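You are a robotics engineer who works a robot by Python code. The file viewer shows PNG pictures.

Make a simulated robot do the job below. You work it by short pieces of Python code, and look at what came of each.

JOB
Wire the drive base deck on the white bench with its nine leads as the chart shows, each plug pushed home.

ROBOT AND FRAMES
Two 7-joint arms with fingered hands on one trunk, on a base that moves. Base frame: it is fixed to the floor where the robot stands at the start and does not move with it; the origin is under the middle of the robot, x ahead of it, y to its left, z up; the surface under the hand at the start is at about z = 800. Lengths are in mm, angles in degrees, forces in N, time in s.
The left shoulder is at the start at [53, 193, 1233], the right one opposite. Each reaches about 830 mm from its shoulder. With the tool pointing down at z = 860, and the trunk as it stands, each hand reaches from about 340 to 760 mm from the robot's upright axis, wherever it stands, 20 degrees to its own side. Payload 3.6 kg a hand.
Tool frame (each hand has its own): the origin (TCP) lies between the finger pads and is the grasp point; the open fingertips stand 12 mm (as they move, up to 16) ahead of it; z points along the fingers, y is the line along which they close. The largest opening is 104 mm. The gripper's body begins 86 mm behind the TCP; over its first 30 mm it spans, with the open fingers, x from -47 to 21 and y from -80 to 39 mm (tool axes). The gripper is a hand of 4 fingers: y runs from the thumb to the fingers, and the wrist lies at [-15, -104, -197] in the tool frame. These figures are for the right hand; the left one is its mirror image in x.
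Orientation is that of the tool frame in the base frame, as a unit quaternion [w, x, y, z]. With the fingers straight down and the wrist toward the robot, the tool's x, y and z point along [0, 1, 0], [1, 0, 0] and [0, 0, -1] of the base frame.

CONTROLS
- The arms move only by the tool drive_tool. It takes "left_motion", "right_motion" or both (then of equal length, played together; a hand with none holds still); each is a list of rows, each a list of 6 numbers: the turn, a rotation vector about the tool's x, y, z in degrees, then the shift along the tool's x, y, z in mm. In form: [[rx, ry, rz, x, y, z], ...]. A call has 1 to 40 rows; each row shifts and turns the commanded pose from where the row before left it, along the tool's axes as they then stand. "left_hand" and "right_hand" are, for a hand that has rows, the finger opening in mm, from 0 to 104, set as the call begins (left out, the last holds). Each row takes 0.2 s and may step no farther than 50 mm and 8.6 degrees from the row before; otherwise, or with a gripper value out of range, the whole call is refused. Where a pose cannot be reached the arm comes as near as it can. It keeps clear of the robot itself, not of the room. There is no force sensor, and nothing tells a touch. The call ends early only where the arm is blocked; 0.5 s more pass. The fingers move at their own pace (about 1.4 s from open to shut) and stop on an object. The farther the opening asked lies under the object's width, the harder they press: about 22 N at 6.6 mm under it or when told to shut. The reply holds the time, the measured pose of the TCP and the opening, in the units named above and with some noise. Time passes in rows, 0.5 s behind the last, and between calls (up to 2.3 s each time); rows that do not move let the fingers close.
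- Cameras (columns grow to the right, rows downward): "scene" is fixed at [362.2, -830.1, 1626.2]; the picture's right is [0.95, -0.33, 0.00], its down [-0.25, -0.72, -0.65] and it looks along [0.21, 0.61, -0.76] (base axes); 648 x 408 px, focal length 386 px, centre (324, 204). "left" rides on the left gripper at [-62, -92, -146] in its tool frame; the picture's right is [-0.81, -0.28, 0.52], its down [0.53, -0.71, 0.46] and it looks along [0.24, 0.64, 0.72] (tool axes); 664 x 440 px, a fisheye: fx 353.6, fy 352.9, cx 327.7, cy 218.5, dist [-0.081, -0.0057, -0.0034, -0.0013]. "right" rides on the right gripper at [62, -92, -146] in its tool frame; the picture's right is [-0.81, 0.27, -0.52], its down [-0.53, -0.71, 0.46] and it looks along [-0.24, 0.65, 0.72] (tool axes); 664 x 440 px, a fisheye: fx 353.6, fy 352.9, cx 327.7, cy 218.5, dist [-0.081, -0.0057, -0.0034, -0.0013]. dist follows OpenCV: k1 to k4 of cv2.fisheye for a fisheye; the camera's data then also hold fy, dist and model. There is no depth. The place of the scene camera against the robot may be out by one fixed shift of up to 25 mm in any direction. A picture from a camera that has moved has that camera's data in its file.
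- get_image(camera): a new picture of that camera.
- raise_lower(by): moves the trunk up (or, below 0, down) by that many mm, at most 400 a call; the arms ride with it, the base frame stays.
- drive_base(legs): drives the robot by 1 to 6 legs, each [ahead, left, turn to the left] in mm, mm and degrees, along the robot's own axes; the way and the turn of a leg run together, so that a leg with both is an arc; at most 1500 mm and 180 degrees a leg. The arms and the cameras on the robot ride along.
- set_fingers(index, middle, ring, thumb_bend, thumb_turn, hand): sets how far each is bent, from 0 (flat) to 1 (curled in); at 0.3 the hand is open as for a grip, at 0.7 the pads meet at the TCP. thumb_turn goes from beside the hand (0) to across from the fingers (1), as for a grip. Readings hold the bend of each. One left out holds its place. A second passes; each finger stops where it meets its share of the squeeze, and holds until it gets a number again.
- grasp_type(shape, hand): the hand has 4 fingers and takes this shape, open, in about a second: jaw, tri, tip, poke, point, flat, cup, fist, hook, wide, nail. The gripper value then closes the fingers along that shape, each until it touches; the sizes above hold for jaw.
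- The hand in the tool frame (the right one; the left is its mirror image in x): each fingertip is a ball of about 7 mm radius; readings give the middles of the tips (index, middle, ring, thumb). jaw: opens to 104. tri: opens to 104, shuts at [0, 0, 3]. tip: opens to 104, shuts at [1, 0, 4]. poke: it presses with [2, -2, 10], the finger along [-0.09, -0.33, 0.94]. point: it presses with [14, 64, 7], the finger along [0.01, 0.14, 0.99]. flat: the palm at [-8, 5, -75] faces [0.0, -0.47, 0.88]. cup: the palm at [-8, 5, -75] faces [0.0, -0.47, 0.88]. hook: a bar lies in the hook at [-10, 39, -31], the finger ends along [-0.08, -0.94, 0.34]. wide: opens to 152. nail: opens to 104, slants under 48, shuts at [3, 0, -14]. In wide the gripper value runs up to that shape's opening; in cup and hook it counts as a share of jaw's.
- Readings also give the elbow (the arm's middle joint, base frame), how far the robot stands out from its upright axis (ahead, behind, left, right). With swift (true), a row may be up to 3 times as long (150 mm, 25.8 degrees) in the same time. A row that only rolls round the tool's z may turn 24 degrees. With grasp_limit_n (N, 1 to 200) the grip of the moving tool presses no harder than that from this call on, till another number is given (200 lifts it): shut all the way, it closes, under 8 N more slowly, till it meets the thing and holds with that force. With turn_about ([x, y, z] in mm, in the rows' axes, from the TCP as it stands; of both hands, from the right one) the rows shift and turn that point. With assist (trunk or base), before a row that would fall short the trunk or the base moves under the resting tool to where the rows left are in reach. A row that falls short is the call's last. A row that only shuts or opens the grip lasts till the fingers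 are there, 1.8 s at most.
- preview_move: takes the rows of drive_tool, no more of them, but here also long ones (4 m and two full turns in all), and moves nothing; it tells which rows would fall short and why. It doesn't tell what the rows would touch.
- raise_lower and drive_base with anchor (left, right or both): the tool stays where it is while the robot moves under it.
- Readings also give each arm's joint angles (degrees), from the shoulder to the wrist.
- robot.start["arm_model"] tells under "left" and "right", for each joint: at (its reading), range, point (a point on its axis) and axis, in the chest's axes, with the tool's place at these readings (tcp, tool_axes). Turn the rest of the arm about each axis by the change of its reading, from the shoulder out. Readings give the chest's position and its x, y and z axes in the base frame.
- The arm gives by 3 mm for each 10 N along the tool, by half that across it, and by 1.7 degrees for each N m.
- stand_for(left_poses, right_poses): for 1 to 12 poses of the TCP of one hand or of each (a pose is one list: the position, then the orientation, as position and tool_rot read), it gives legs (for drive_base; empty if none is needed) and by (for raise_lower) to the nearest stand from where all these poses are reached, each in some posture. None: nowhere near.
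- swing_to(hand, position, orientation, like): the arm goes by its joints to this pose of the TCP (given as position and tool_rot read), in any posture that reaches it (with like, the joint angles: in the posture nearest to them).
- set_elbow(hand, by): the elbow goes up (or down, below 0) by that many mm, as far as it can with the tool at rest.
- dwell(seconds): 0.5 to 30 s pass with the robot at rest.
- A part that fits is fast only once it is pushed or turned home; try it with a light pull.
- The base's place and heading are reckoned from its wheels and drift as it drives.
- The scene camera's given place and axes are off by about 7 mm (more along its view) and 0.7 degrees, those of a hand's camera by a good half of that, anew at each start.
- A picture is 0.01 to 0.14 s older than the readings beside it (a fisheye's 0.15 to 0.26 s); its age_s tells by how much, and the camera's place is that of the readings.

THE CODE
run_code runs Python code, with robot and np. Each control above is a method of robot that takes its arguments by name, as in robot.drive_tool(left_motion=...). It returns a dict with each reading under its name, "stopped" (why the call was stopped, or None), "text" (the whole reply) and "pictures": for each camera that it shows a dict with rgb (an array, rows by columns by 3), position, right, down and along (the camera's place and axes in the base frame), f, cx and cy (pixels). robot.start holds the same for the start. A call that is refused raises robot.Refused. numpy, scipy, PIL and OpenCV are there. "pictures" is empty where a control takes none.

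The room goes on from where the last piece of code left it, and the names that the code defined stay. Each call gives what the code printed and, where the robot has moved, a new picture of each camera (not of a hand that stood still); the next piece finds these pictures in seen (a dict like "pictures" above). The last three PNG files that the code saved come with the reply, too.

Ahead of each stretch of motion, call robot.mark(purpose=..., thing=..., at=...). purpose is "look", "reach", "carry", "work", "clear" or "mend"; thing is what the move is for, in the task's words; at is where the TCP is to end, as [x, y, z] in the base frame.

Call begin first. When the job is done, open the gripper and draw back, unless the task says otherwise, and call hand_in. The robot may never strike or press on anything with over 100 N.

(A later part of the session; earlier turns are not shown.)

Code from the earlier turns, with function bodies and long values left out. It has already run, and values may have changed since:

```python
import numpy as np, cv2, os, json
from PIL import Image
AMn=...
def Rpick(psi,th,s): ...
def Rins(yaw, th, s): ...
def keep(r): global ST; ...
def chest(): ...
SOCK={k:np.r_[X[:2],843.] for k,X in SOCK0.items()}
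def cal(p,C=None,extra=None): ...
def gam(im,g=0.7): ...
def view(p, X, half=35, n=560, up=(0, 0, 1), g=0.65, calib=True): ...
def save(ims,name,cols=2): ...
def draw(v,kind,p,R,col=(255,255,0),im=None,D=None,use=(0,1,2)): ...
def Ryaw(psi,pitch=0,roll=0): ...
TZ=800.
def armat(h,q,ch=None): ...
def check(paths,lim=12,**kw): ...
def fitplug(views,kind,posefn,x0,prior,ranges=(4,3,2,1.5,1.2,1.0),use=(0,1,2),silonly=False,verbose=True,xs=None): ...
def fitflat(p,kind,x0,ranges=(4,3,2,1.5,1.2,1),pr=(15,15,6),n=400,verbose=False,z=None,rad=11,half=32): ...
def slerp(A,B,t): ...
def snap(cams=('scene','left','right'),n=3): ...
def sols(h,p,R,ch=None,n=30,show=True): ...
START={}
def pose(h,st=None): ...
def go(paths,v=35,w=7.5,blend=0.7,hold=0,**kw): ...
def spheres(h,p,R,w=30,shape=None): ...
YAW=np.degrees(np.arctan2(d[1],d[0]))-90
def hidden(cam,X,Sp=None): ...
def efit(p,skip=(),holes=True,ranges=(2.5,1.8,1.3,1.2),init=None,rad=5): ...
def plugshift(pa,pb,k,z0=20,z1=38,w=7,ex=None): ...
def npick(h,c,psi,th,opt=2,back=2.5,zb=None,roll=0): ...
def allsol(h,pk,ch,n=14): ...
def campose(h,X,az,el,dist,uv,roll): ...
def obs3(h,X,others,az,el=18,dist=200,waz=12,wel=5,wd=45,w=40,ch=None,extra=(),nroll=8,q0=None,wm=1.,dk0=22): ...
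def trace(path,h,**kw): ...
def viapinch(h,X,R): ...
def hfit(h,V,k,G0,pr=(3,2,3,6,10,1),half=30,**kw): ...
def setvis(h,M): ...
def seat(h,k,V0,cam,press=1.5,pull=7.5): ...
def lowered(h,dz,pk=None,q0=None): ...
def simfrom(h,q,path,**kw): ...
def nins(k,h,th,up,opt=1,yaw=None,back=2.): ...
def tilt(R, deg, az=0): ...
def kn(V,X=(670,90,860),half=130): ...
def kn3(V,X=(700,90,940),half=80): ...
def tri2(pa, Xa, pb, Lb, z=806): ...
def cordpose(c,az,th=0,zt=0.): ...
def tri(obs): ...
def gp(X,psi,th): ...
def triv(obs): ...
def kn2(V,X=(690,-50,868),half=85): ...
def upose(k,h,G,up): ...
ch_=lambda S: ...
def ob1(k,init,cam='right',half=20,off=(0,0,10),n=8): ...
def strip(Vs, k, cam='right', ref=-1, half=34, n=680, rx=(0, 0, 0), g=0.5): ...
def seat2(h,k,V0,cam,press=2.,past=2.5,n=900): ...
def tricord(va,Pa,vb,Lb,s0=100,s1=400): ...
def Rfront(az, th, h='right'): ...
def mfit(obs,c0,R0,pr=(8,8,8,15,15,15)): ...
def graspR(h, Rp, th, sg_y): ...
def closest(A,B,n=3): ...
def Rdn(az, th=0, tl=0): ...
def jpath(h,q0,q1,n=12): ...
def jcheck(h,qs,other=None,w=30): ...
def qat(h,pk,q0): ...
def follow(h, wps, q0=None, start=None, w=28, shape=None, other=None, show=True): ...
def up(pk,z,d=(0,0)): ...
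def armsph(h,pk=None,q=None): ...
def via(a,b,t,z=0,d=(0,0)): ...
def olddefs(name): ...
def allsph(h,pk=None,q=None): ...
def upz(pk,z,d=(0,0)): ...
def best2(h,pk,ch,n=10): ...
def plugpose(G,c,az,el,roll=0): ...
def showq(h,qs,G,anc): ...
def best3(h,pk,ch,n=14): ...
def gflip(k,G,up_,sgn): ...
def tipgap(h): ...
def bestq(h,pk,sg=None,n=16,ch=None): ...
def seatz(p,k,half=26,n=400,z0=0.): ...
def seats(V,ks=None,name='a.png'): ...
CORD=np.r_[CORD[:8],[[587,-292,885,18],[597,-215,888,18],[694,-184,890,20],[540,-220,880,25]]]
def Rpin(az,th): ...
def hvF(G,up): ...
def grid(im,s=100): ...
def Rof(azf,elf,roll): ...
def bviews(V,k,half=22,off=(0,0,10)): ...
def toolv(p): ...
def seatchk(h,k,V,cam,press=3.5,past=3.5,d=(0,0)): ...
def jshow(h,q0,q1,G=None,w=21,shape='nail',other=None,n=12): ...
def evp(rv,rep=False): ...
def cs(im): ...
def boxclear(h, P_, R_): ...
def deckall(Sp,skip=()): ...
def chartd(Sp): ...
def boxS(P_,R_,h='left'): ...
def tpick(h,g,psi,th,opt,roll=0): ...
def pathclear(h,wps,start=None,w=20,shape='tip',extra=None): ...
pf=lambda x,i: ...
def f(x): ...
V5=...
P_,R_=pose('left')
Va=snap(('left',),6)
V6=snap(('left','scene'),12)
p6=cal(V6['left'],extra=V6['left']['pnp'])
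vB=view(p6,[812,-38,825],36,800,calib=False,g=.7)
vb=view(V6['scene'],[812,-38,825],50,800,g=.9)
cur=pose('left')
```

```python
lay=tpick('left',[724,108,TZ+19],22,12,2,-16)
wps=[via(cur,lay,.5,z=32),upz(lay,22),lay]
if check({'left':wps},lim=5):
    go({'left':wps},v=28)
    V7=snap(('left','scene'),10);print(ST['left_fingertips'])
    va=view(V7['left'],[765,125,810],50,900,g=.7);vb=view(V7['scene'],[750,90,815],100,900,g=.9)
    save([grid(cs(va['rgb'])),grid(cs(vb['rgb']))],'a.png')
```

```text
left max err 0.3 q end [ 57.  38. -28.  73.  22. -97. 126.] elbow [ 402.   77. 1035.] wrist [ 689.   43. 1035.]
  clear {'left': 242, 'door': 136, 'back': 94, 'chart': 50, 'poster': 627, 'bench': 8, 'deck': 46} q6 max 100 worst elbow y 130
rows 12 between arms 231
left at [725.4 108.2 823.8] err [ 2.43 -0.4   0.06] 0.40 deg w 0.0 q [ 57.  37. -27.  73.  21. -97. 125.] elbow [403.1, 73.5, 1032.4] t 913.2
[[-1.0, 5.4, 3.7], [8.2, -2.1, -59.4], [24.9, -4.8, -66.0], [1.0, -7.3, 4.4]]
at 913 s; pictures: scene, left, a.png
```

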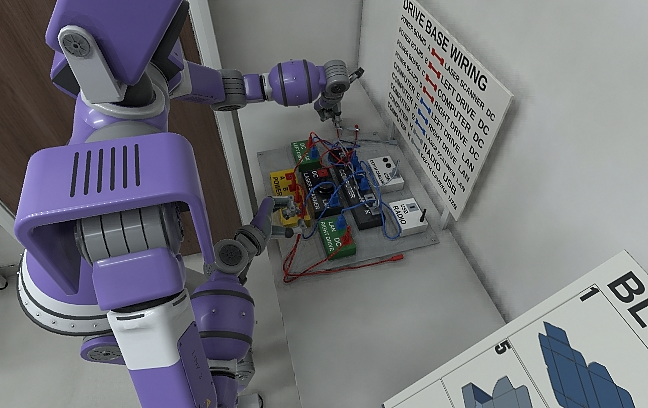

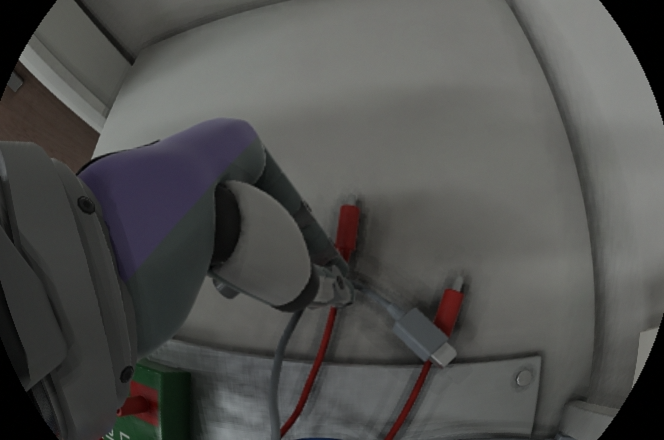

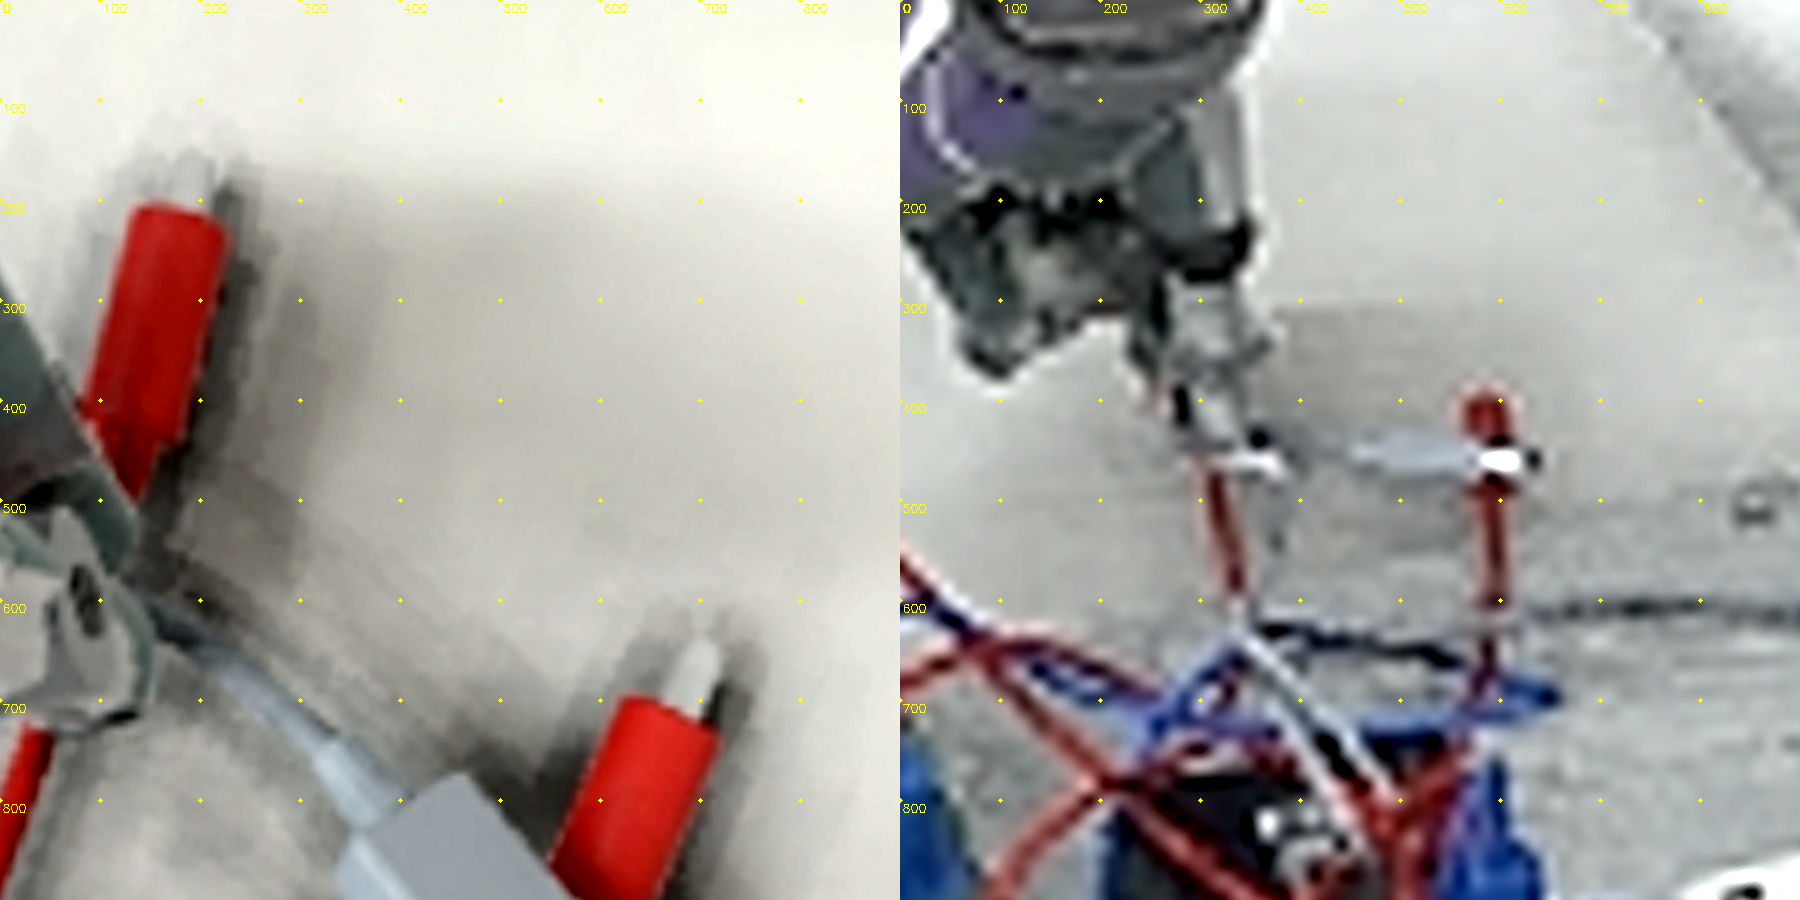

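```python
P_,R_=pose('left');t1=tpick('left',[738,143,TZ+13],28,22,2,-14)
follow('left',[via((P_,R_),t1,.6,z=6),t1],w=2,shape='tip')
go({'left':[via((P_,R_),t1,.6,z=6),t1]},v=16,w=5)
V7=snap(('left','scene'),10);print(ST['left_fingertips'])
va=view(V7['left'],[770,115,810],60,900,g=.7);vb=view(V7['scene'],[750,60,815],120,900,g=.9)
save([grid(cs(va['rgb'])),grid(cs(vb['rgb']))],'a.png')
```

```text
n 4 err 0.0 margin 18 {'bench': 2, 'deck': 56} body 238 other 999 q [ 55  37 -27  71  14 -91 135] elbow [ 398.   73. 1028.]
left at [739.1 142.3 818.2] err [ 2.63 -0.78  0.6 ] 0.15 deg w 0.0 q [ 56.  37. -28.  70.  14. -91. 136.] elbow [403.2, 72.6, 1030.7] t 914.8
[[-1.6, 3.5, 3.8], [8.2, -2.1, -59.4], [24.6, -4.5, -65.8], [1.6, -9.9, 4.3]]
at 916 s; pictures: scene, left, a.png
```

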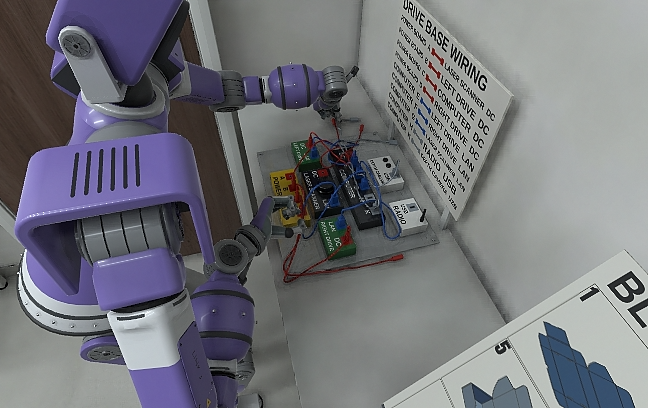

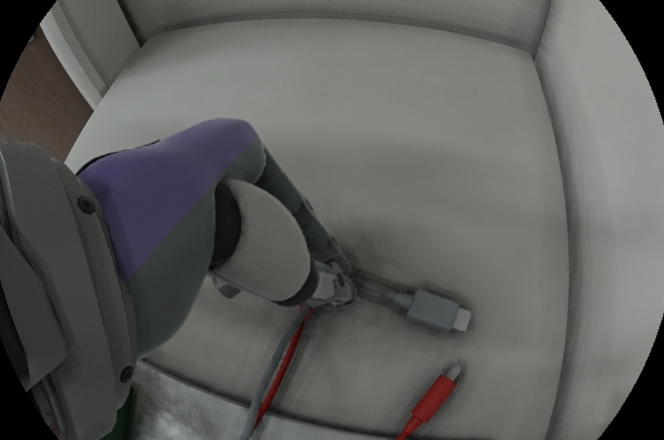

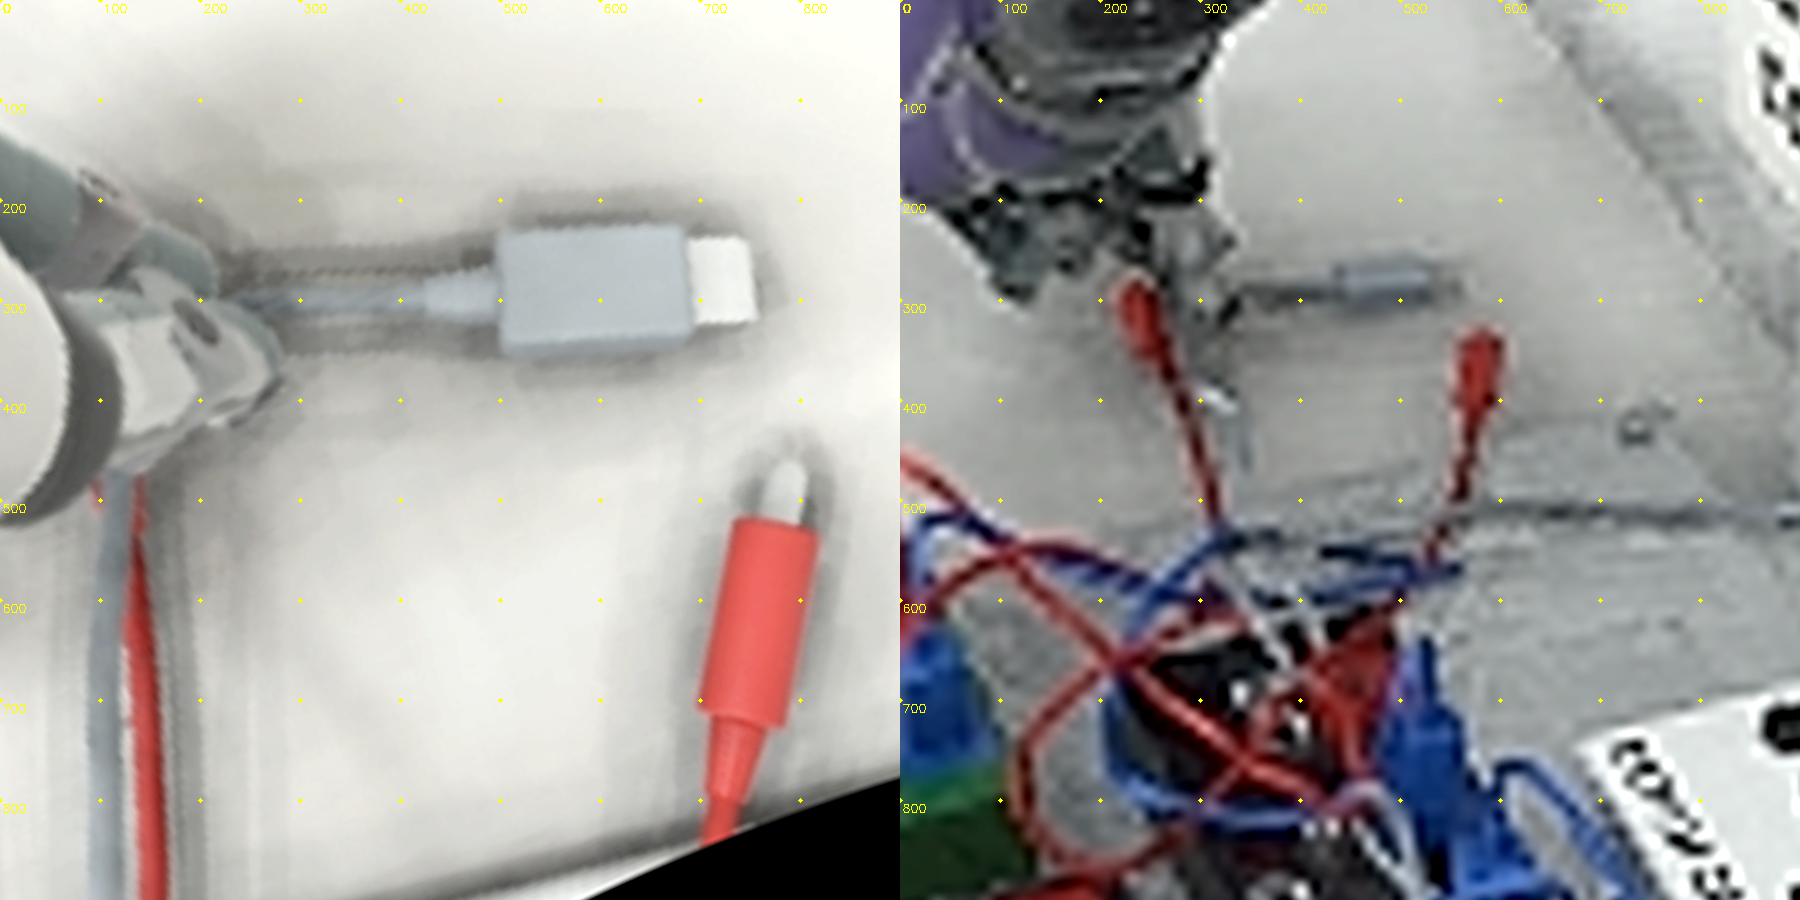

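```python
robot.mark(purpose='clear',thing='grey lead',at=[735,135,865])
P_,R_=pose('left');keep(robot.drive_tool(left_motion=[[0]*6]*3,left_hand=26,grasp_limit_n=200))
t2=tpick('left',[735,135,TZ+62],5,10,2,0)
go({'left':[(P_+[0,0,22],R_),t2]},v=25)
V8=snap(('left','scene'),10)
va=view(V8['left'],[765,140,805],80,900,g=.7);vb=view(V8['scene'],[750,60,815],140,900,g=.9)
save([grid(cs(va['rgb'])),grid(cs(vb['rgb']))],'a.png')
```

```text
left at [736.8 134.5 867.4] err [ 2.41 -0.45  0.51] 0.52 deg w 27.8 q [ 63.  41. -37.  76.  14. -99. 111.] elbow [412.2, 85.4, 1053.8] t 918.8
at 919 s; pictures: scene, left, a.png
```

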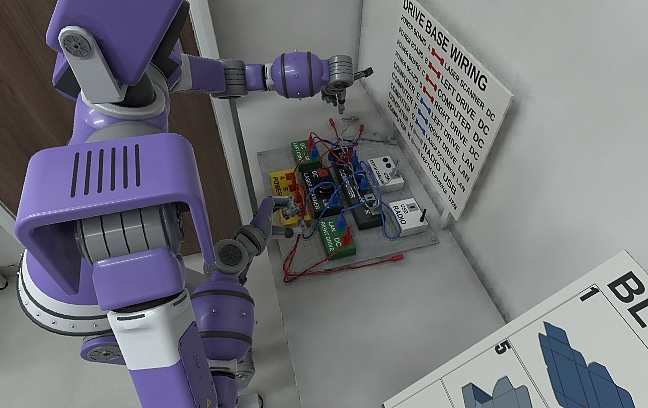

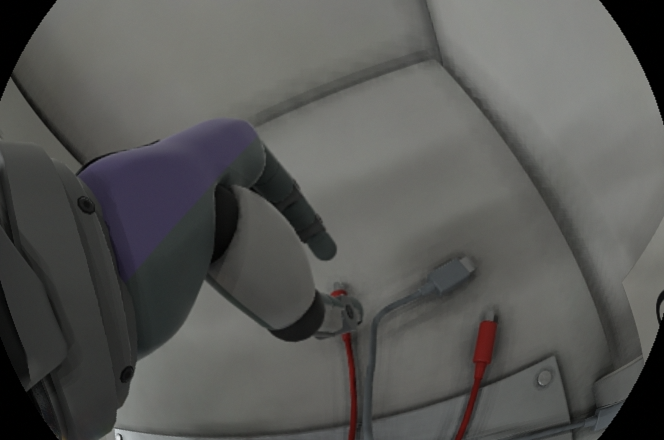

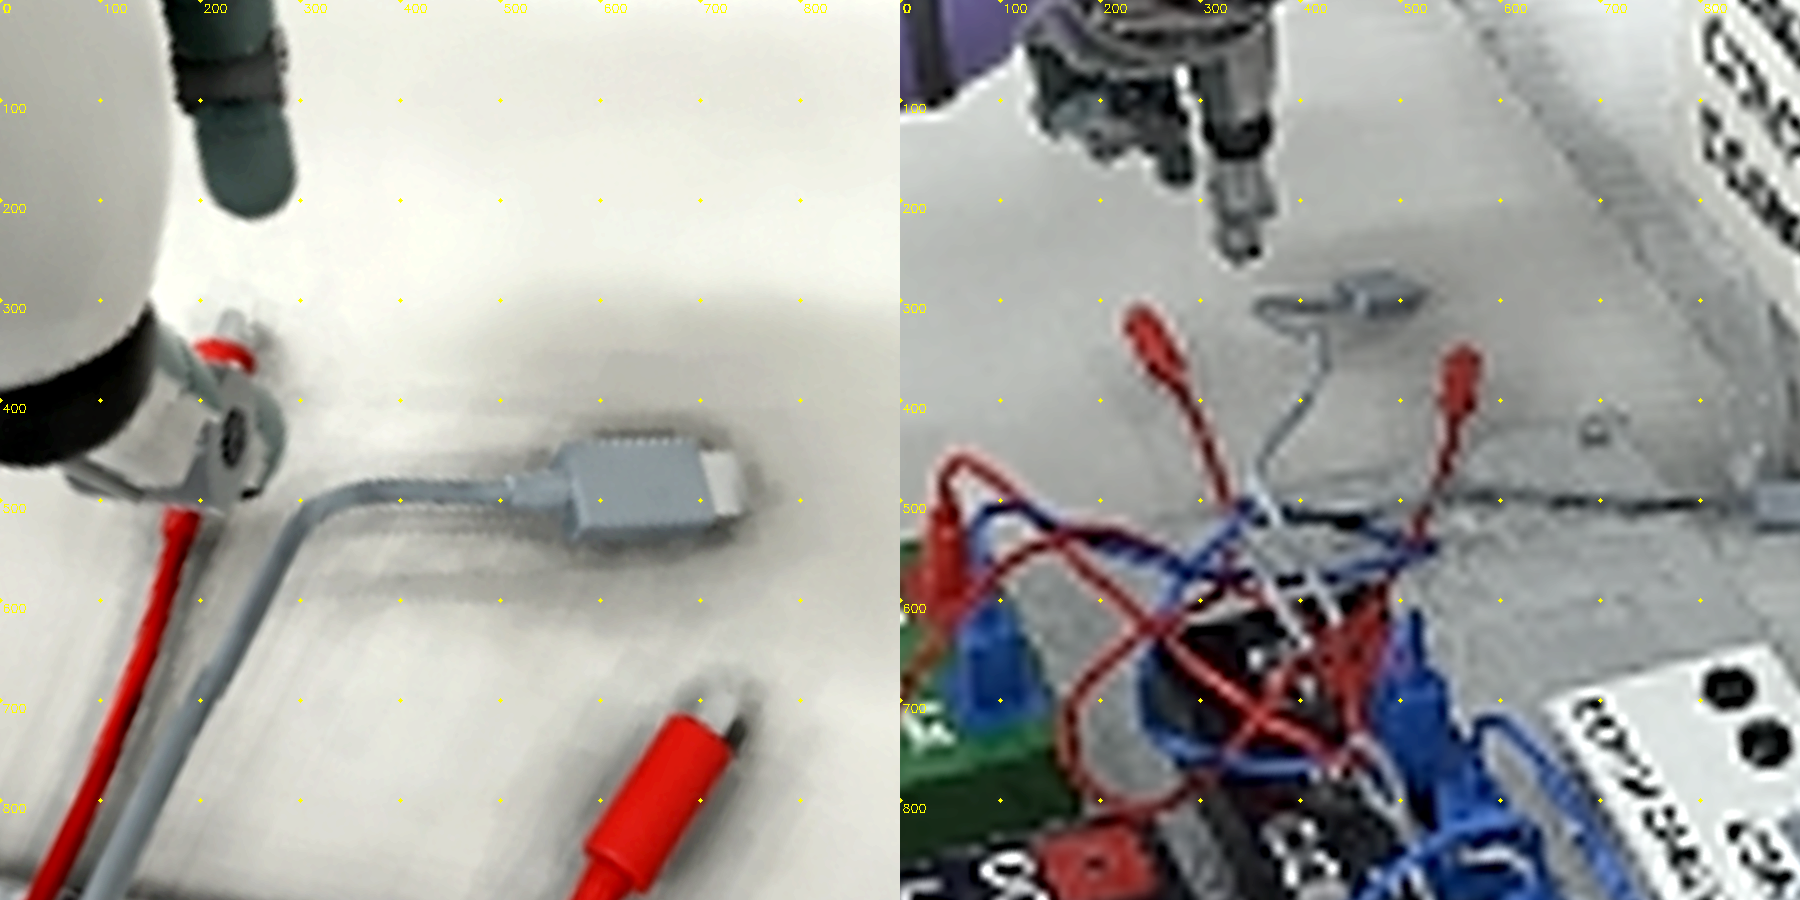

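```python
xg,im,Pg=fitflat(V8['left'],'USB',(793,133,-8));print(xg)
ch=chest()
for th in (45,55): print('L1 pick',th,best3('left',tpick('left',Pg,xg[2],th,1),ch,8))
for th in (38,46): 
    pk=tpick('left',Pg,xg[2],th,2);Sp=spheres('left',*pk,24,'tip');print('L2 pick',th,best3('left',pk,ch,8),deckall(Sp),(Sp[:,2]-Sp[:,3]).round()[:9])
def tins(k,h,th,up,opt,yaw=None,grip=16.5):
    s=(1 if h=='right' else -1)*(1 if opt==1 else -1);R=Rins(YAW if yaw is None else yaw,th,s);return SOCK[k]+[0,0,grip+up]-R@[0,0,3.5],R
for opt,th in ((2,38),(2,46),(1,50),(1,56)):
    pk=tins('H','left',th,0,opt);print(opt,th,deckall(spheres('left',*pk,15.5,'tip')),best3('left',pk,ch,8))
save([im],'a.png',1)
```

```text
[797.4  135.35   6.09]
L1 pick 45 s23 m23 c102 [65, 33, 7, 25, -103, 69, 27] e[433, 68, 1058]
L1 pick 55 s30 m30 c103 [67, 48, -64, 32, -20, 49, 7] e[406, 110, 1076]
L2 pick 38 s20 m28 c20 [59, 40, -50, 67, 1, -70, 144] e[404, 79, 1038] / s-2 m3 c-2 [48, 25, -15, 67, 161, 67, -57] e[386, 20, 984] {} [797. 796. 811. 830. 814. 835. 816. 807. 822.]
L2 pick 46 s8 m8 c37 [102, 38, -137, 69, 29, -58, -164] e[483, 75, 1160] {'LDDC': (15, 12)} [797. 796. 809. 825. 813. 831. 812. 800. 815.]
2 38 {'mod': (7, 1), 'K': (4, 9)} s8 m8 c32 [40, -15, -34, 80, -61, -88, 8] e[348, -199, 953] / s9 m9 c18 [58, 1, -62, 80, 150, 106, -154] e[426, -124, 982]
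2 46 {'mod': (7, 1), 'K': (9, 9)} s17 m17 c17 [45, -6, -42, 87, -43, -95, 15] e[374, -154, 953] / s18 m18 c102 [109, 0, -129, 87, -132, 92, -96] e[544, -127, 1192]
1 50 {'mod': (7, 1), 'F': (4, 9), 'G': (-11, 8)} s40 m43 c56 [39, 32, -29, 101, 50, -49, 37] e[338, 51, 976] / s35 m35 c64 [51, 44, -49, 101, -129, 36, -128] e[368, 96, 1026]
1 56 {'mod': (7, 1), 'F': (13, 9), 'G': (-6, 8)} s40 m41 c65 [46, 37, -39, 103, 44, -48, 48] e[359, 71, 1000] / s3 m3 c117 [119, 35, -144, 103, 161, 21, -9] e[500, 63, 1236]
at 919 s; pictures: a.png
```

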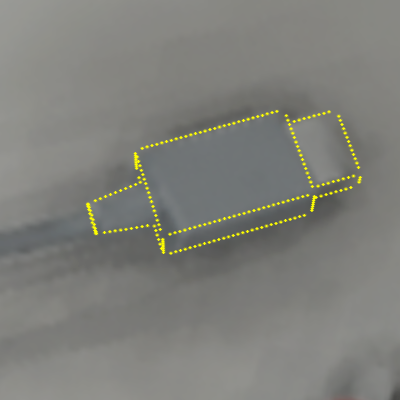

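```python
pk=npick('left',Pg,xg[2],50,opt=1,back=3,zb=TZ+6.8);hv=upz(pk,24);cur=pose('left')
mid=(np.array([735,120,885.]),Rpick(-90+5,5,1))
print('mid y',mid[1][:,1].round(2))
wps=[via(cur,mid,.5,z=8),mid,via(mid,hv,.6,z=22),hv]
q,_,_,_=follow('left',wps,w=27,shape='nail');q2,_,_,_=follow('left',[pk],q0=q,start=hv,w=27,shape='nail')
insR=nins('RAD','left',50,13+8.5,opt=1,back=3)
car=[upz(pk,45,(-15,-10)),via(pk,insR,.4,z=125,d=(-45,0)),via(pk,insR,.8,z=85,d=(-25,0)),upz(insR,25),insR]
q3,_,_,_=follow('left',car,q0=q2,start=pk,w=15,shape='nail');print(pathclear('left',car,start=pk,w=15,shape='nail'))
LH=np.r_[spheres('left',*insR,15,'nail'),armat('left',q3)]
oA=obs3('right',SOCK['RAD'],[LH,CORD],50,22,190);oB=obs3('right',SOCK['RAD'],[LH,CORD],75,25,190)
```

```text
mid y [ 1.    0.09 -0.  ]
n 28 err 0.3 margin 16 {'chart': 55, 'bench': 23} body 246 other 999 q [  65   41  -27   29  115  -59 -156] elbow [ 421.   90. 1068.]
n 3 err 3.0 margin 5 {'bench': -1} body 239 other 999 q [  72   35  -27   11  115  -62 -167] elbow [ 452.   66. 1079.]
n 20 err 0.3 margin 5 {'back': 48, 'chart': 7, 'bench': 3, 'deck': 25} body 209 other 999 q [ 63  23 -49  76  53 -40  42] elbow [ 442.   -1. 1017.]
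[[ 65  65  64  63  63  66  67  67  67  68  68  68  68  68  69  69  70  70  69  66  64  61  58  56  53  51  49  47  46  43  40  36  31  26  21  17  13  11  11  11  11]
 [ 86  86  87  91  96  98  98  96  94  92  90  88  86  85  83  82  81  79  76  72  68  64  60  56  53  50  47  45  43  41  39  36  33  30  27  24  22  21  21  21  21]
 [115 115 114 113 112 107 101  95  92  91  92  88  87  90  97  98  98  96  90  80  71  63  57  54  54  56  53  53  55  53  52  54  49  48  49  47  43  37  30  26  25]]
J 2.3 az/el/d 37 22 191 uv [ 73. 171.] tcp [ 798. -337.  981.] cam [ 640. -398.  911.] q [ 44.  25. -38.  96. -38.  -1.   7.] elbow [ 360. -603.  967.] env 44 deck 53 other 37 body 177 turn 25
J 1.2 az/el/d 47 20 196 uv [ 74. 172.] tcp [ 784. -322.  987.] cam [ 657. -426.  907.] q [ 48.  29. -40.  91. -34.  17.   1.] elbow [ 373. -624.  984.] env 34 deck 80 other 35 body 202 turn 23
J 1.4 az/el/d 53 22 189 uv [129. 352.] tcp [ 792. -297.  952.] cam [ 677. -433.  910.] q [ 75.  31. -74.  63.   3.  44.  21.] elbow [ 462. -624. 1064.] env 34 deck 29 other 34 body 235 turn 55
J 1.5 az/el/d 79 25 207 uv [129. 253.] tcp [ 755. -296.  950.] cam [ 746. -477.  926.] q [ 93.  29. -98.  57.  -6.  63.  -9.] elbow [ 501. -615. 1131.] env 42 deck 53 other 36 body 234 turn 56
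J 23.9 az/el/d 56 4 236 uv [171. 255.] tcp [ 732. -338.  923.] cam [ 649. -487.  855.] q [ 46.  33. -40.  82. -37.  43.  -4.] elbow [ 361. -644.  989.] env 28 deck 38 other 36 body 211 turn 33
J 5.9 az/el/d 61 20 236 uv [209. 290.] tcp [ 793. -345.  908.] cam [ 677. -487.  922.] q [  93.   32. -108.   56.   23.   49.   32.] elbow [ 493. -630. 1128.] env 28 deck 25 other 48 body 237 turn 62
at 919 s; pictures: none, as the robot has not moved
```

```python
pk=npick('left',Pg,xg[2],53,opt=1,back=3,zb=TZ+6.8);hv=upz(pk,45,(-25,-8))
print(best3('left',pk,chest(),10));qh=qat('left',hv,[67,48,-64,45,-20,49,7]);q0=np.array(ST['left_joint angles'],float)
jshow('left',q0,qh,w=27,shape='nail',n=14)
q2,_,_,_=follow('left',[upz(pk,22),pk],q0=qh,start=hv,w=27,shape='nail')
insR=nins('RAD','left',53,13+8.5,opt=1,back=3)
car=[upz(pk,45,(-15,-10)),via(pk,insR,.4,z=125,d=(-45,0)),via(pk,insR,.8,z=85,d=(-30,0)),upz(insR,25,(-6,0)),insR]
q3,_,_,_=follow('left',car,q0=q2,start=pk,w=15,shape='nail');print(AMn['left']['rng'].T)
```

```text
none
q [ 68.  59. -67.  53. -22.  40.  17.] err 0.0 elbow [ 374.  150. 1108.]
[737. 134. 868.] low 872  {} body 246 other 256
[785. 157. 871.] low 869  {} body 250 other 264
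[823. 171. 880.] low 869  {} body 253 other 269
[849. 173. 887.] low 870  {'back': 26} body 257 other 274
[860. 167. 889.] low 870  {'back': 15} body 260 other 279
[854. 154. 882.] low 866  {'back': 27} body 263 other 284
[829. 139. 867.] low 857  {'chart': 45} body 265 other 290
[783. 128. 847.] low 845  {'bench': 44} body 268 other 295
n 4 err 1.8 margin 9 {'bench': -1} body 244 other 999 q [ 74  38 -66  11 -23  59   6] elbow [ 449.   66. 1076.]
n 20 err 0.2 margin 2 {'back': 48, 'chart': 7, 'bench': 3, 'deck': 25} body 217 other 999 q [ 110   22 -132   77   -3   -8  160] elbow [ 531.   -6. 1200.]
[[ -66.  -23. -147.    2. -164. -115. -172.]
 [ 170.  147.  147.  144.  164.  115.  172.]]
at 919 s; pictures: none, as the robot has not moved
```

```python
obsR=oA[2];curR=pose('right');wR=[via(curR,obsR,.3,z=35),obsR]
robot.mark(purpose='look',thing='RADIO socket, to guide the grey plug',at=obsR[0].round().tolist())
print(pathclear('right',wR,w=15,shape='nail',extra=CORD))
if check({'right':wR},lim=10):
    go({'right':wR},v=40)
    robot.mark(purpose='reach',thing='grey lead plug for RADIO',at=pk[0].round().tolist())
    r=keep(robot.raise_lower(by=-50,anchor='both'));START.clear();print(r['stopped'],chest(),ST['left_position'],ST['right_position'],ST['left_joint angles'],ST['right_joint angles'])
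```

```text
[[349 349 345 335 321 306 291 277 261 245 227 210 192 175 157 140 123 105  88  71  58  54  53]
 [413 413 409 399 385 370 355 340 325 308 290 272 255 237 219 201 183 165 147 130 117 112 112]
 [ 61  61  61  64  68  73  72  74  77  79  79  78  80  81  78  72  69  70  74  82  82  82  82]
 [ 61  60  60  58  59  63  67  68  71  72  74  77  74  74  75  79  85  93  92  92  93  94  94]]
right max err 0.1 q end [ 48.  30. -41.  91. -30.  16.  -2.] elbow [ 374. -626.  986.] wrist [ 621. -474.  979.]
  clear {'left': 673, 'door': 555, 'back': 90, 'chart': 49, 'poster': 29, 'bench': 80, 'deck': 61} q6 max 39 worst elbow y -718
rows 11 between arms 252
right at [ 783.9 -320.2  986.6] err [-0.58  1.92 -0.72] 0.18 deg w 15.3 q [ 49.  30. -42.  91. -28.  16.  -5.] elbow [375.8, -629.5, 985.2] t 921.2
None (array([ 230.5, -295.2, 1184.7]), array([[ 0.89,  0.01,  0.46],
       [-0.  ,  1.  , -0.  ],
       [-0.46,  0.  ,  0.89]])) [736.7, 134.4, 867.9] [783.8, -320.5, 986.6] [69.3, 45.4, -35.4, 86.0, 17.2, -107.0, 109.9] [58.9, 36.9, -46.8, 102.2, -29.0, 6.1, 4.4]
at 923 s; pictures: scene, right
```

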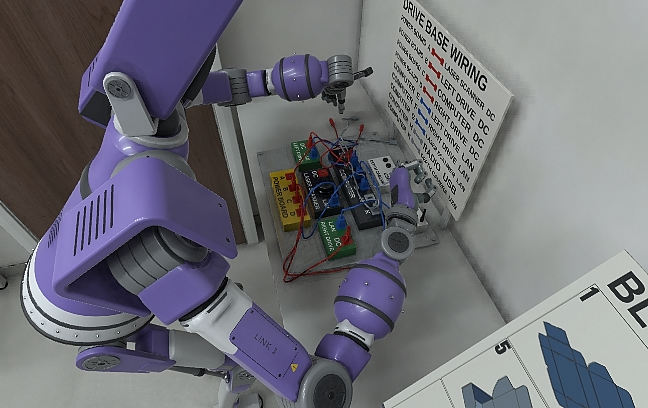

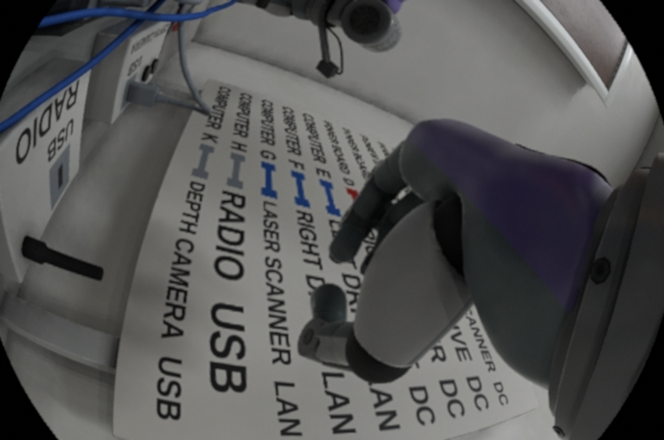

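```python
pk=npick('left',Pg,xg[2],51,opt=1,back=3,zb=TZ+6.8);hv=upz(pk,50,(-45,-8))
print(best3('left',pk,chest(),10));qh=qat('left',hv,[67,58,-64,60,-20,40,17]);q0=np.array(ST['left_joint angles'],float)
jshow('left',q0,qh,w=27,shape='nail',n=14)
q2,_,_,_=follow('left',[upz(pk,24),pk],q0=qh,start=hv,w=27,shape='nail')
insR=nins('RAD','left',51,13+8.5,opt=1,back=3)
car=[upz(pk,45,(-15,-10)),via(pk,insR,.4,z=125,d=(-45,0)),via(pk,insR,.8,z=85,d=(-30,0)),upz(insR,25,(-6,0)),insR]
RHs=np.r_[spheres('right',*pose('right'),15),armat('right',np.array(ST['right_joint angles'],float))]
q3,_,_,_=follow('left',car,q0=q2,start=pk,w=15,shape='nail',other=RHs);print(best3('left',insR,chest(),8))
```

```text
s22 m22 c52 [66, 22, 40, 48, 50, -83, -150] e[441, 29, 966] / s40 m46 c81 [61, 48, -25, 48, -65, 54, 34] e[393, 121, 1009]
q [ 74.  73. -68.  73. -27.  35.  29.] err 0.0 elbow [ 344.  187. 1101.]
[737. 134. 869.] low 873  {} body 253 other 260
[789. 162. 882.] low 878  {} body 258 other 278
[830. 178. 901.] low 888  {} body 262 other 292
[856. 178. 917.] low 896  {'back': 24} body 266 other 299
[866. 167. 921.] low 898  {'back': 13} body 270 other 326
[855. 150. 910.] low 891  {'back': 29} body 273 other 373
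[821. 135. 885.] low 874  {} body 275 other 362
[763. 128. 852.] low 850  {'door': 43, 'bench': 49} body 276 other 367
n 5 err 0.1 margin 46 {'door': 44, 'bench': -1} body 267 other 999 q [ 76  57 -67  48 -28  44  22] elbow [ 402.  143. 1057.]
n 20 err 11.2 margin 2 {'door': 53, 'back': 48, 'chart': 7, 'bench': 3, 'deck': 25} body 197 other 31 q [ 126   24 -137   88   -6  -11  170] elbow [ 542.    7. 1196.]
s40 m56 c75 [96, 36, -89, 88, 54, -28, 77] e[501, 54, 1075] / s23 m29 c23 [64, 21, -36, 88, -135, 55, -137] e[444, -10, 948]
at 923 s; pictures: none, as the robot has not moved
```

```python
hv=upz(pk,50,(-85,-15));qh=qat('left',hv,[58,58,-35,80,-55,40,40])
jshow('left',q0,qh,w=27,shape='nail',n=14)
q2,_,_,_=follow('left',[upz(pk,26,(-12,0)),pk],q0=qh,start=hv,w=27,shape='nail')
Gn=(pk[1].T@(Pg-pk[0]),pk[1].T@Ryaw(xg[2]))
up=upz(pk,85,(-45,-40));qu,_,_,_=follow('left',[upz(pk,25,(-5,-5)),up],q0=q2,start=pk,w=15,shape='nail')
pre=upz(insR,75,(-45,30));qp=qat('left',pre,[96,36,-89,88,54,-28,77])
jshow('left',qu,qp,G=Gn,w=15,shape='nail',n=14)
follow('left',[upz(insR,22,(-6,0)),insR],q0=qp,start=pre,w=15,shape='nail',other=RHs)
for t1,t2 in ((.2,.7),(.4,.8),(.6,.95)):
    w_=[(via(up,pre,.35,z=35)[0],slerp(up[1],pre[1],t1)),(via(up,pre,.7,z=30)[0],slerp(up[1],pre[1],t2)),pre,insR];follow('left',w_,q0=qu,start=up,w=15,shape='nail',other=RHs)
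```

```text
q [ 38.  73. -28.  84. -43.  35.  39.] err 0.0 elbow [ 295.  192. 1080.]
[737. 134. 869.] low 873  {} body 253 other 260
[777. 176. 876.] low 872  {} body 257 other 289
[807. 202. 896.] low 881  {} body 261 other 314
[826. 208. 915.] low 892  {} body 265 other 324
[830. 194. 925.] low 898  {} body 268 other 348
[817. 167. 916.] low 893  {'door': 46} body 271 other 391
[782. 138. 890.] low 876  {'door': 39} body 273 other 366
[723. 121. 852.] low 850  {'door': 37, 'bench': 49} body 275 other 364
n 6 err 0.1 margin 46 {'door': 37, 'bench': -1} body 259 other 999 q [ 64  51 -35  48 -56  51  32] elbow [ 393.  129. 1021.]
n 6 err 0.1 margin 47 {'door': 44, 'bench': 1} body 259 other 999 q [ 54  70 -35  84 -56  36  54] elbow [ 325.  185. 1078.]
q [101.  48. -86. 107.  55. -37.  82.] err 0.0 elbow [ 473.  107. 1111.]
[763.  96. 887.] low 885 ('tip', array([774.,  98., 890.])) {'door': 44} body 275 other 329
[794.  27. 924.] low 911 ('tip', array([806.,  31., 927.])) {} body 273 other 266
[816. -30. 957.] low 935 ('tip', array([827., -24., 957.])) {'chart': 30} body 271 other 223
[829. -81. 978.] low 952 ('tip', array([839., -75., 975.])) {'chart': 9} body 270 other 197
[ 831. -131.  985.] low 960 ('tip', array([ 840., -125.,  978.])) {'back': 41, 'chart': -2} body 268 other 165
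[ 819. -182.  978.] low 959 ('tip', array([ 825., -177.,  968.])) {'back': 42, 'chart': 0} body 265 other 114
[ 788. -230.  960.] low 951 ('tip', array([ 791., -226.,  949.])) {'chart': 16} body 262 other 63
[ 738. -269.  938.] low 940 ('tip', array([ 737., -265.,  926.])) {} body 245 other 38
n 5 err 0.0 margin 38 {'back': 48, 'chart': 7, 'deck': 25} body 244 other 31 q [ 96  36 -89  88  54 -28  77] elbow [ 501.   54. 1076.]
n 21 err 39.9 margin 2 {'door': 42, 'back': 48, 'chart': 7, 'bench': 43, 'deck': 5} body 103 other 31 q [  59  -21   21   83 -162   81  170] elbow [ 426. -206.  938.]
n 21 err 39.3 margin 2 {'door': 43, 'back': 48, 'chart': 7, 'bench': 46, 'deck': 5} body 106 other 31 q [  59  -21   21   83 -162   81  170] elbow [ 426. -206.  938.]
n 23 err 7.2 margin 2 {'door': 44, 'back': 48, 'chart': 7, 'deck': 25} body 198 other 31 q [ 126   24 -137   88   -6  -11  170] elbow [ 542.    7. 1196.]
at 923 s; pictures: none, as the robot has not moved
```

```python
cur=pose('left');hv=upz(pk,24)
for mx,mz in ((735,885),(700,890)):
    mid=(np.array([mx,120,mz*1.]),Rpick(-90+5,5,1));wps=[via(cur,mid,.5,z=8),mid,via(mid,hv,.6,z=22),hv]
    q,_,_,_=follow('left',wps,w=27,shape='nail');q2,_,_,_=follow('left',[pk],q0=q,start=hv,w=27,shape='nail')
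    q3,_,_,_=follow('left',car,q0=q2,start=pk,w=15,shape='nail',other=RHs)
check({'left':wps+[pk]},lim=5)
for s in sols('left',*pk,ch=chest(),n=20,show=False): print(round(s[0]),s[1].round(),s[2].round(),s[3])
```

```text
n 28 err 0.1 margin 9 {'door': 50, 'chart': 54, 'bench': 23} body 253 other 999 q [  61   51  -25   53  114  -54 -141] elbow [ 385.  131. 1017.]
n 3 err 0.1 margin 27 {'bench': -1} body 255 other 999 q [  61   48  -25   48  114  -54 -145] elbow [ 393.  120. 1009.]
n 20 err 0.2 margin 28 {'door': 56, 'back': 48, 'chart': 7, 'bench': 3, 'deck': 25} body 223 other 31 q [ 69  26 -47  88  49 -49  50] elbow [456.  15. 972.]
n 28 err 0.1 margin 8 {'door': 35, 'chart': 54, 'bench': 23} body 253 other 999 q [  61   51  -25   53  114  -54 -141] elbow [ 385.  131. 1017.]
n 3 err 0.1 margin 27 {'bench': -1} body 255 other 999 q [  61   48  -25   48  114  -54 -145] elbow [ 393.  120. 1009.]
n 20 err 0.2 margin 28 {'door': 56, 'back': 48, 'chart': 7, 'bench': 3, 'deck': 25} body 223 other 31 q [ 69  26 -47  88  49 -49  50] elbow [456.  15. 971.]
left max err 0.1 q end [  61.   48.  -25.   48.  114.  -54. -145.] elbow [ 393.  120. 1009.] wrist [654. 224. 938.]
  clear {'left': 133, 'door': 35, 'back': 82, 'chart': 54, 'poster': 672, 'bench': -9, 'deck': 80} q6 max 107 worst elbow y 203
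rows 29 between arms 260
NOT OK: every row is in reach
29 [  58.   37.    4.   48.   87.  -66. -143.] [403.  85. 977.] 67
29 [  58.   38.    2.   48.   89.  -65. -143.] [401.  89. 980.] 68
27 [  61.   47.  -23.   48.  113.  -55. -145.] [ 393.  119. 1007.] 80
24 [  64.   51.  -34.   48.  123.  -51. -148.] [ 393.  128. 1020.] 86
22 [  66.   53.  -42.   48.  131.  -49. -150.] [ 395.  134. 1030.] 91
2 [105.  18. 129.  48. -48. -83. 170.] [ 528.   15. 1093.] 85
2 [105.  18. 129.  48. -48. -83. 170.] [ 528.   15. 1093.] 85
46 [ 59.  44. -13.  48. -76.  59.  36.] [395. 109. 996.] 75
46 [ 65.  52. -38.  48. -53.  50.  31.] [ 394.  131. 1025.] 88
46 [ 67.  53. -45.  48. -47.  48.  29.] [ 395.  135. 1033.] 92
46 [ 69.  54. -48.  48. -44.  48.  28.] [ 396.  137. 1037.] 94
46 [ 80.  58. -75.  48. -21.  43.  19.] [ 406.  145. 1064.] 97
46 [ 82.  58. -79.  48. -16.  43.  17.] [ 408.  146. 1069.] 97
46 [ 91.  58. -99.  48.   1.  42.  10.] [ 419.  146. 1087.] 97
30 [  99.   57. -117.   48.   17.   43.    2.] [ 430.  142. 1103.] 101
4 [ 109.   52. -143.   48.   42.   47.   -8.] [ 452.  130. 1123.] 118
3 [ 110.   51. -144.   48.   43.   47.   -8.] [ 453.  129. 1124.] 118
at 923 s; pictures: scene
```

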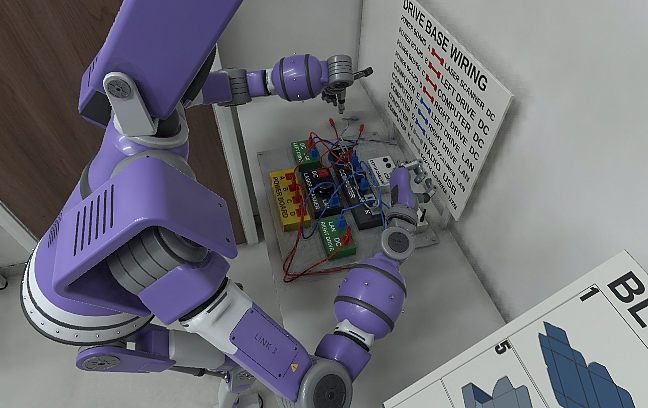

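```python
robot.mark(purpose='reach',thing='grey lead plug for RADIO',at=pk[0].round().tolist())
keep(robot.grasp_type(shape='nail',hand='left'));ST['left_shape']='nail' if 'left_shape' not in ST else ST['left_shape'];print(ST['left_shape'])
mid=(np.array([738,115,885.]),Rpick(-90+5,5,1));wps=[via(cur,mid,.5,z=8),mid,via(mid,hv,.6,z=22),hv]
go({'left':wps},left_hand=27,w=8.2)
V9=snap(('left',),10);xg2,im,Pg2=fitflat(V9['left'],'USB',xg);print(xg2,xg,ST['left_fingertips'])
save([im,cv2.resize(gam(V9['left']['rgb'],.7),(604,400))[:,100:500]],'a.png')
```

```text
nail
left at [808.1 135.5 825.8] err [ 0.27 -0.16  0.04] 0.03 deg w 26.9 q [  60.   50.  -24.   53.  112.  -54. -140.] elbow [385.6, 131.9, 1014.8] t 929.6
[803.38 128.77  17.55] [797.4  135.35   6.09] [[-2.2, 21.6, -12.6], [9.3, -4.3, -46.7], [24.8, -7.1, -54.9], [-1.4, -22.5, -15.4]]
at 930 s; pictures: scene, left, a.png
```

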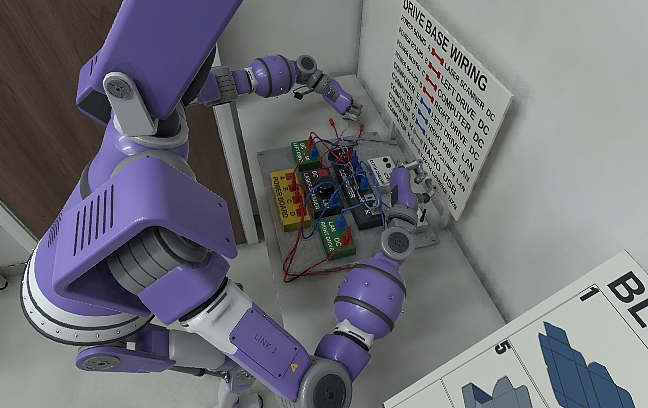

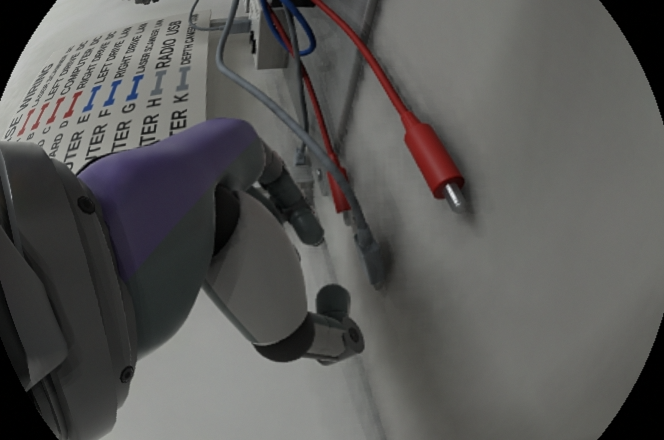

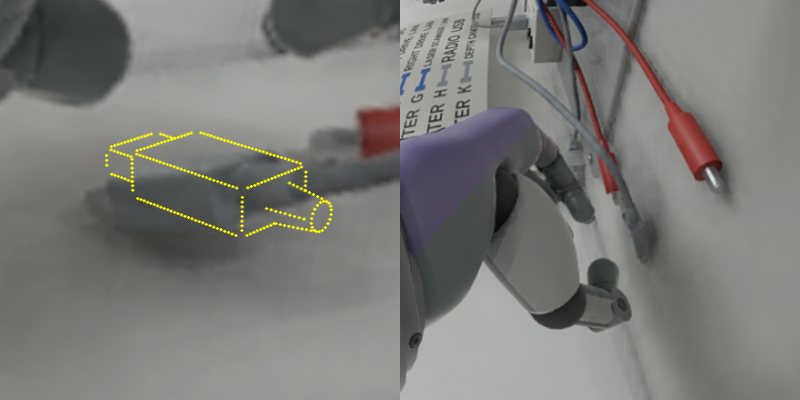

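```python
vA=view(V8['left'],Pg,28,700,g=.7);vB=view(V9['left'],Pg,28,700,g=.55)
xG=fitplug([vA,vB],'USB',pf,np.r_[Pg[0]-2,Pg[1]-1,Pg[2]+2,xg[2],12,0],(6,6,6,8,15,15),ranges=(5,4,3,2,1.5,1.2,1,1),use=(0,2))
save([draw(dict(w,rgb=cs(w['rgb'])),'USB',*pf(xG,0)[:2]) for w in (vA,vB)]+[cs(vA['rgb']),cs(vB['rgb'])],'a.png')
```

```text
x [797.36 134.54 807.23  14.22  17.36   1.17] 
sd [0.07 0.06 0.05 0.32 0.17 0.35] inl [109, 111] med res 0.38
at 930 s; pictures: a.png
```

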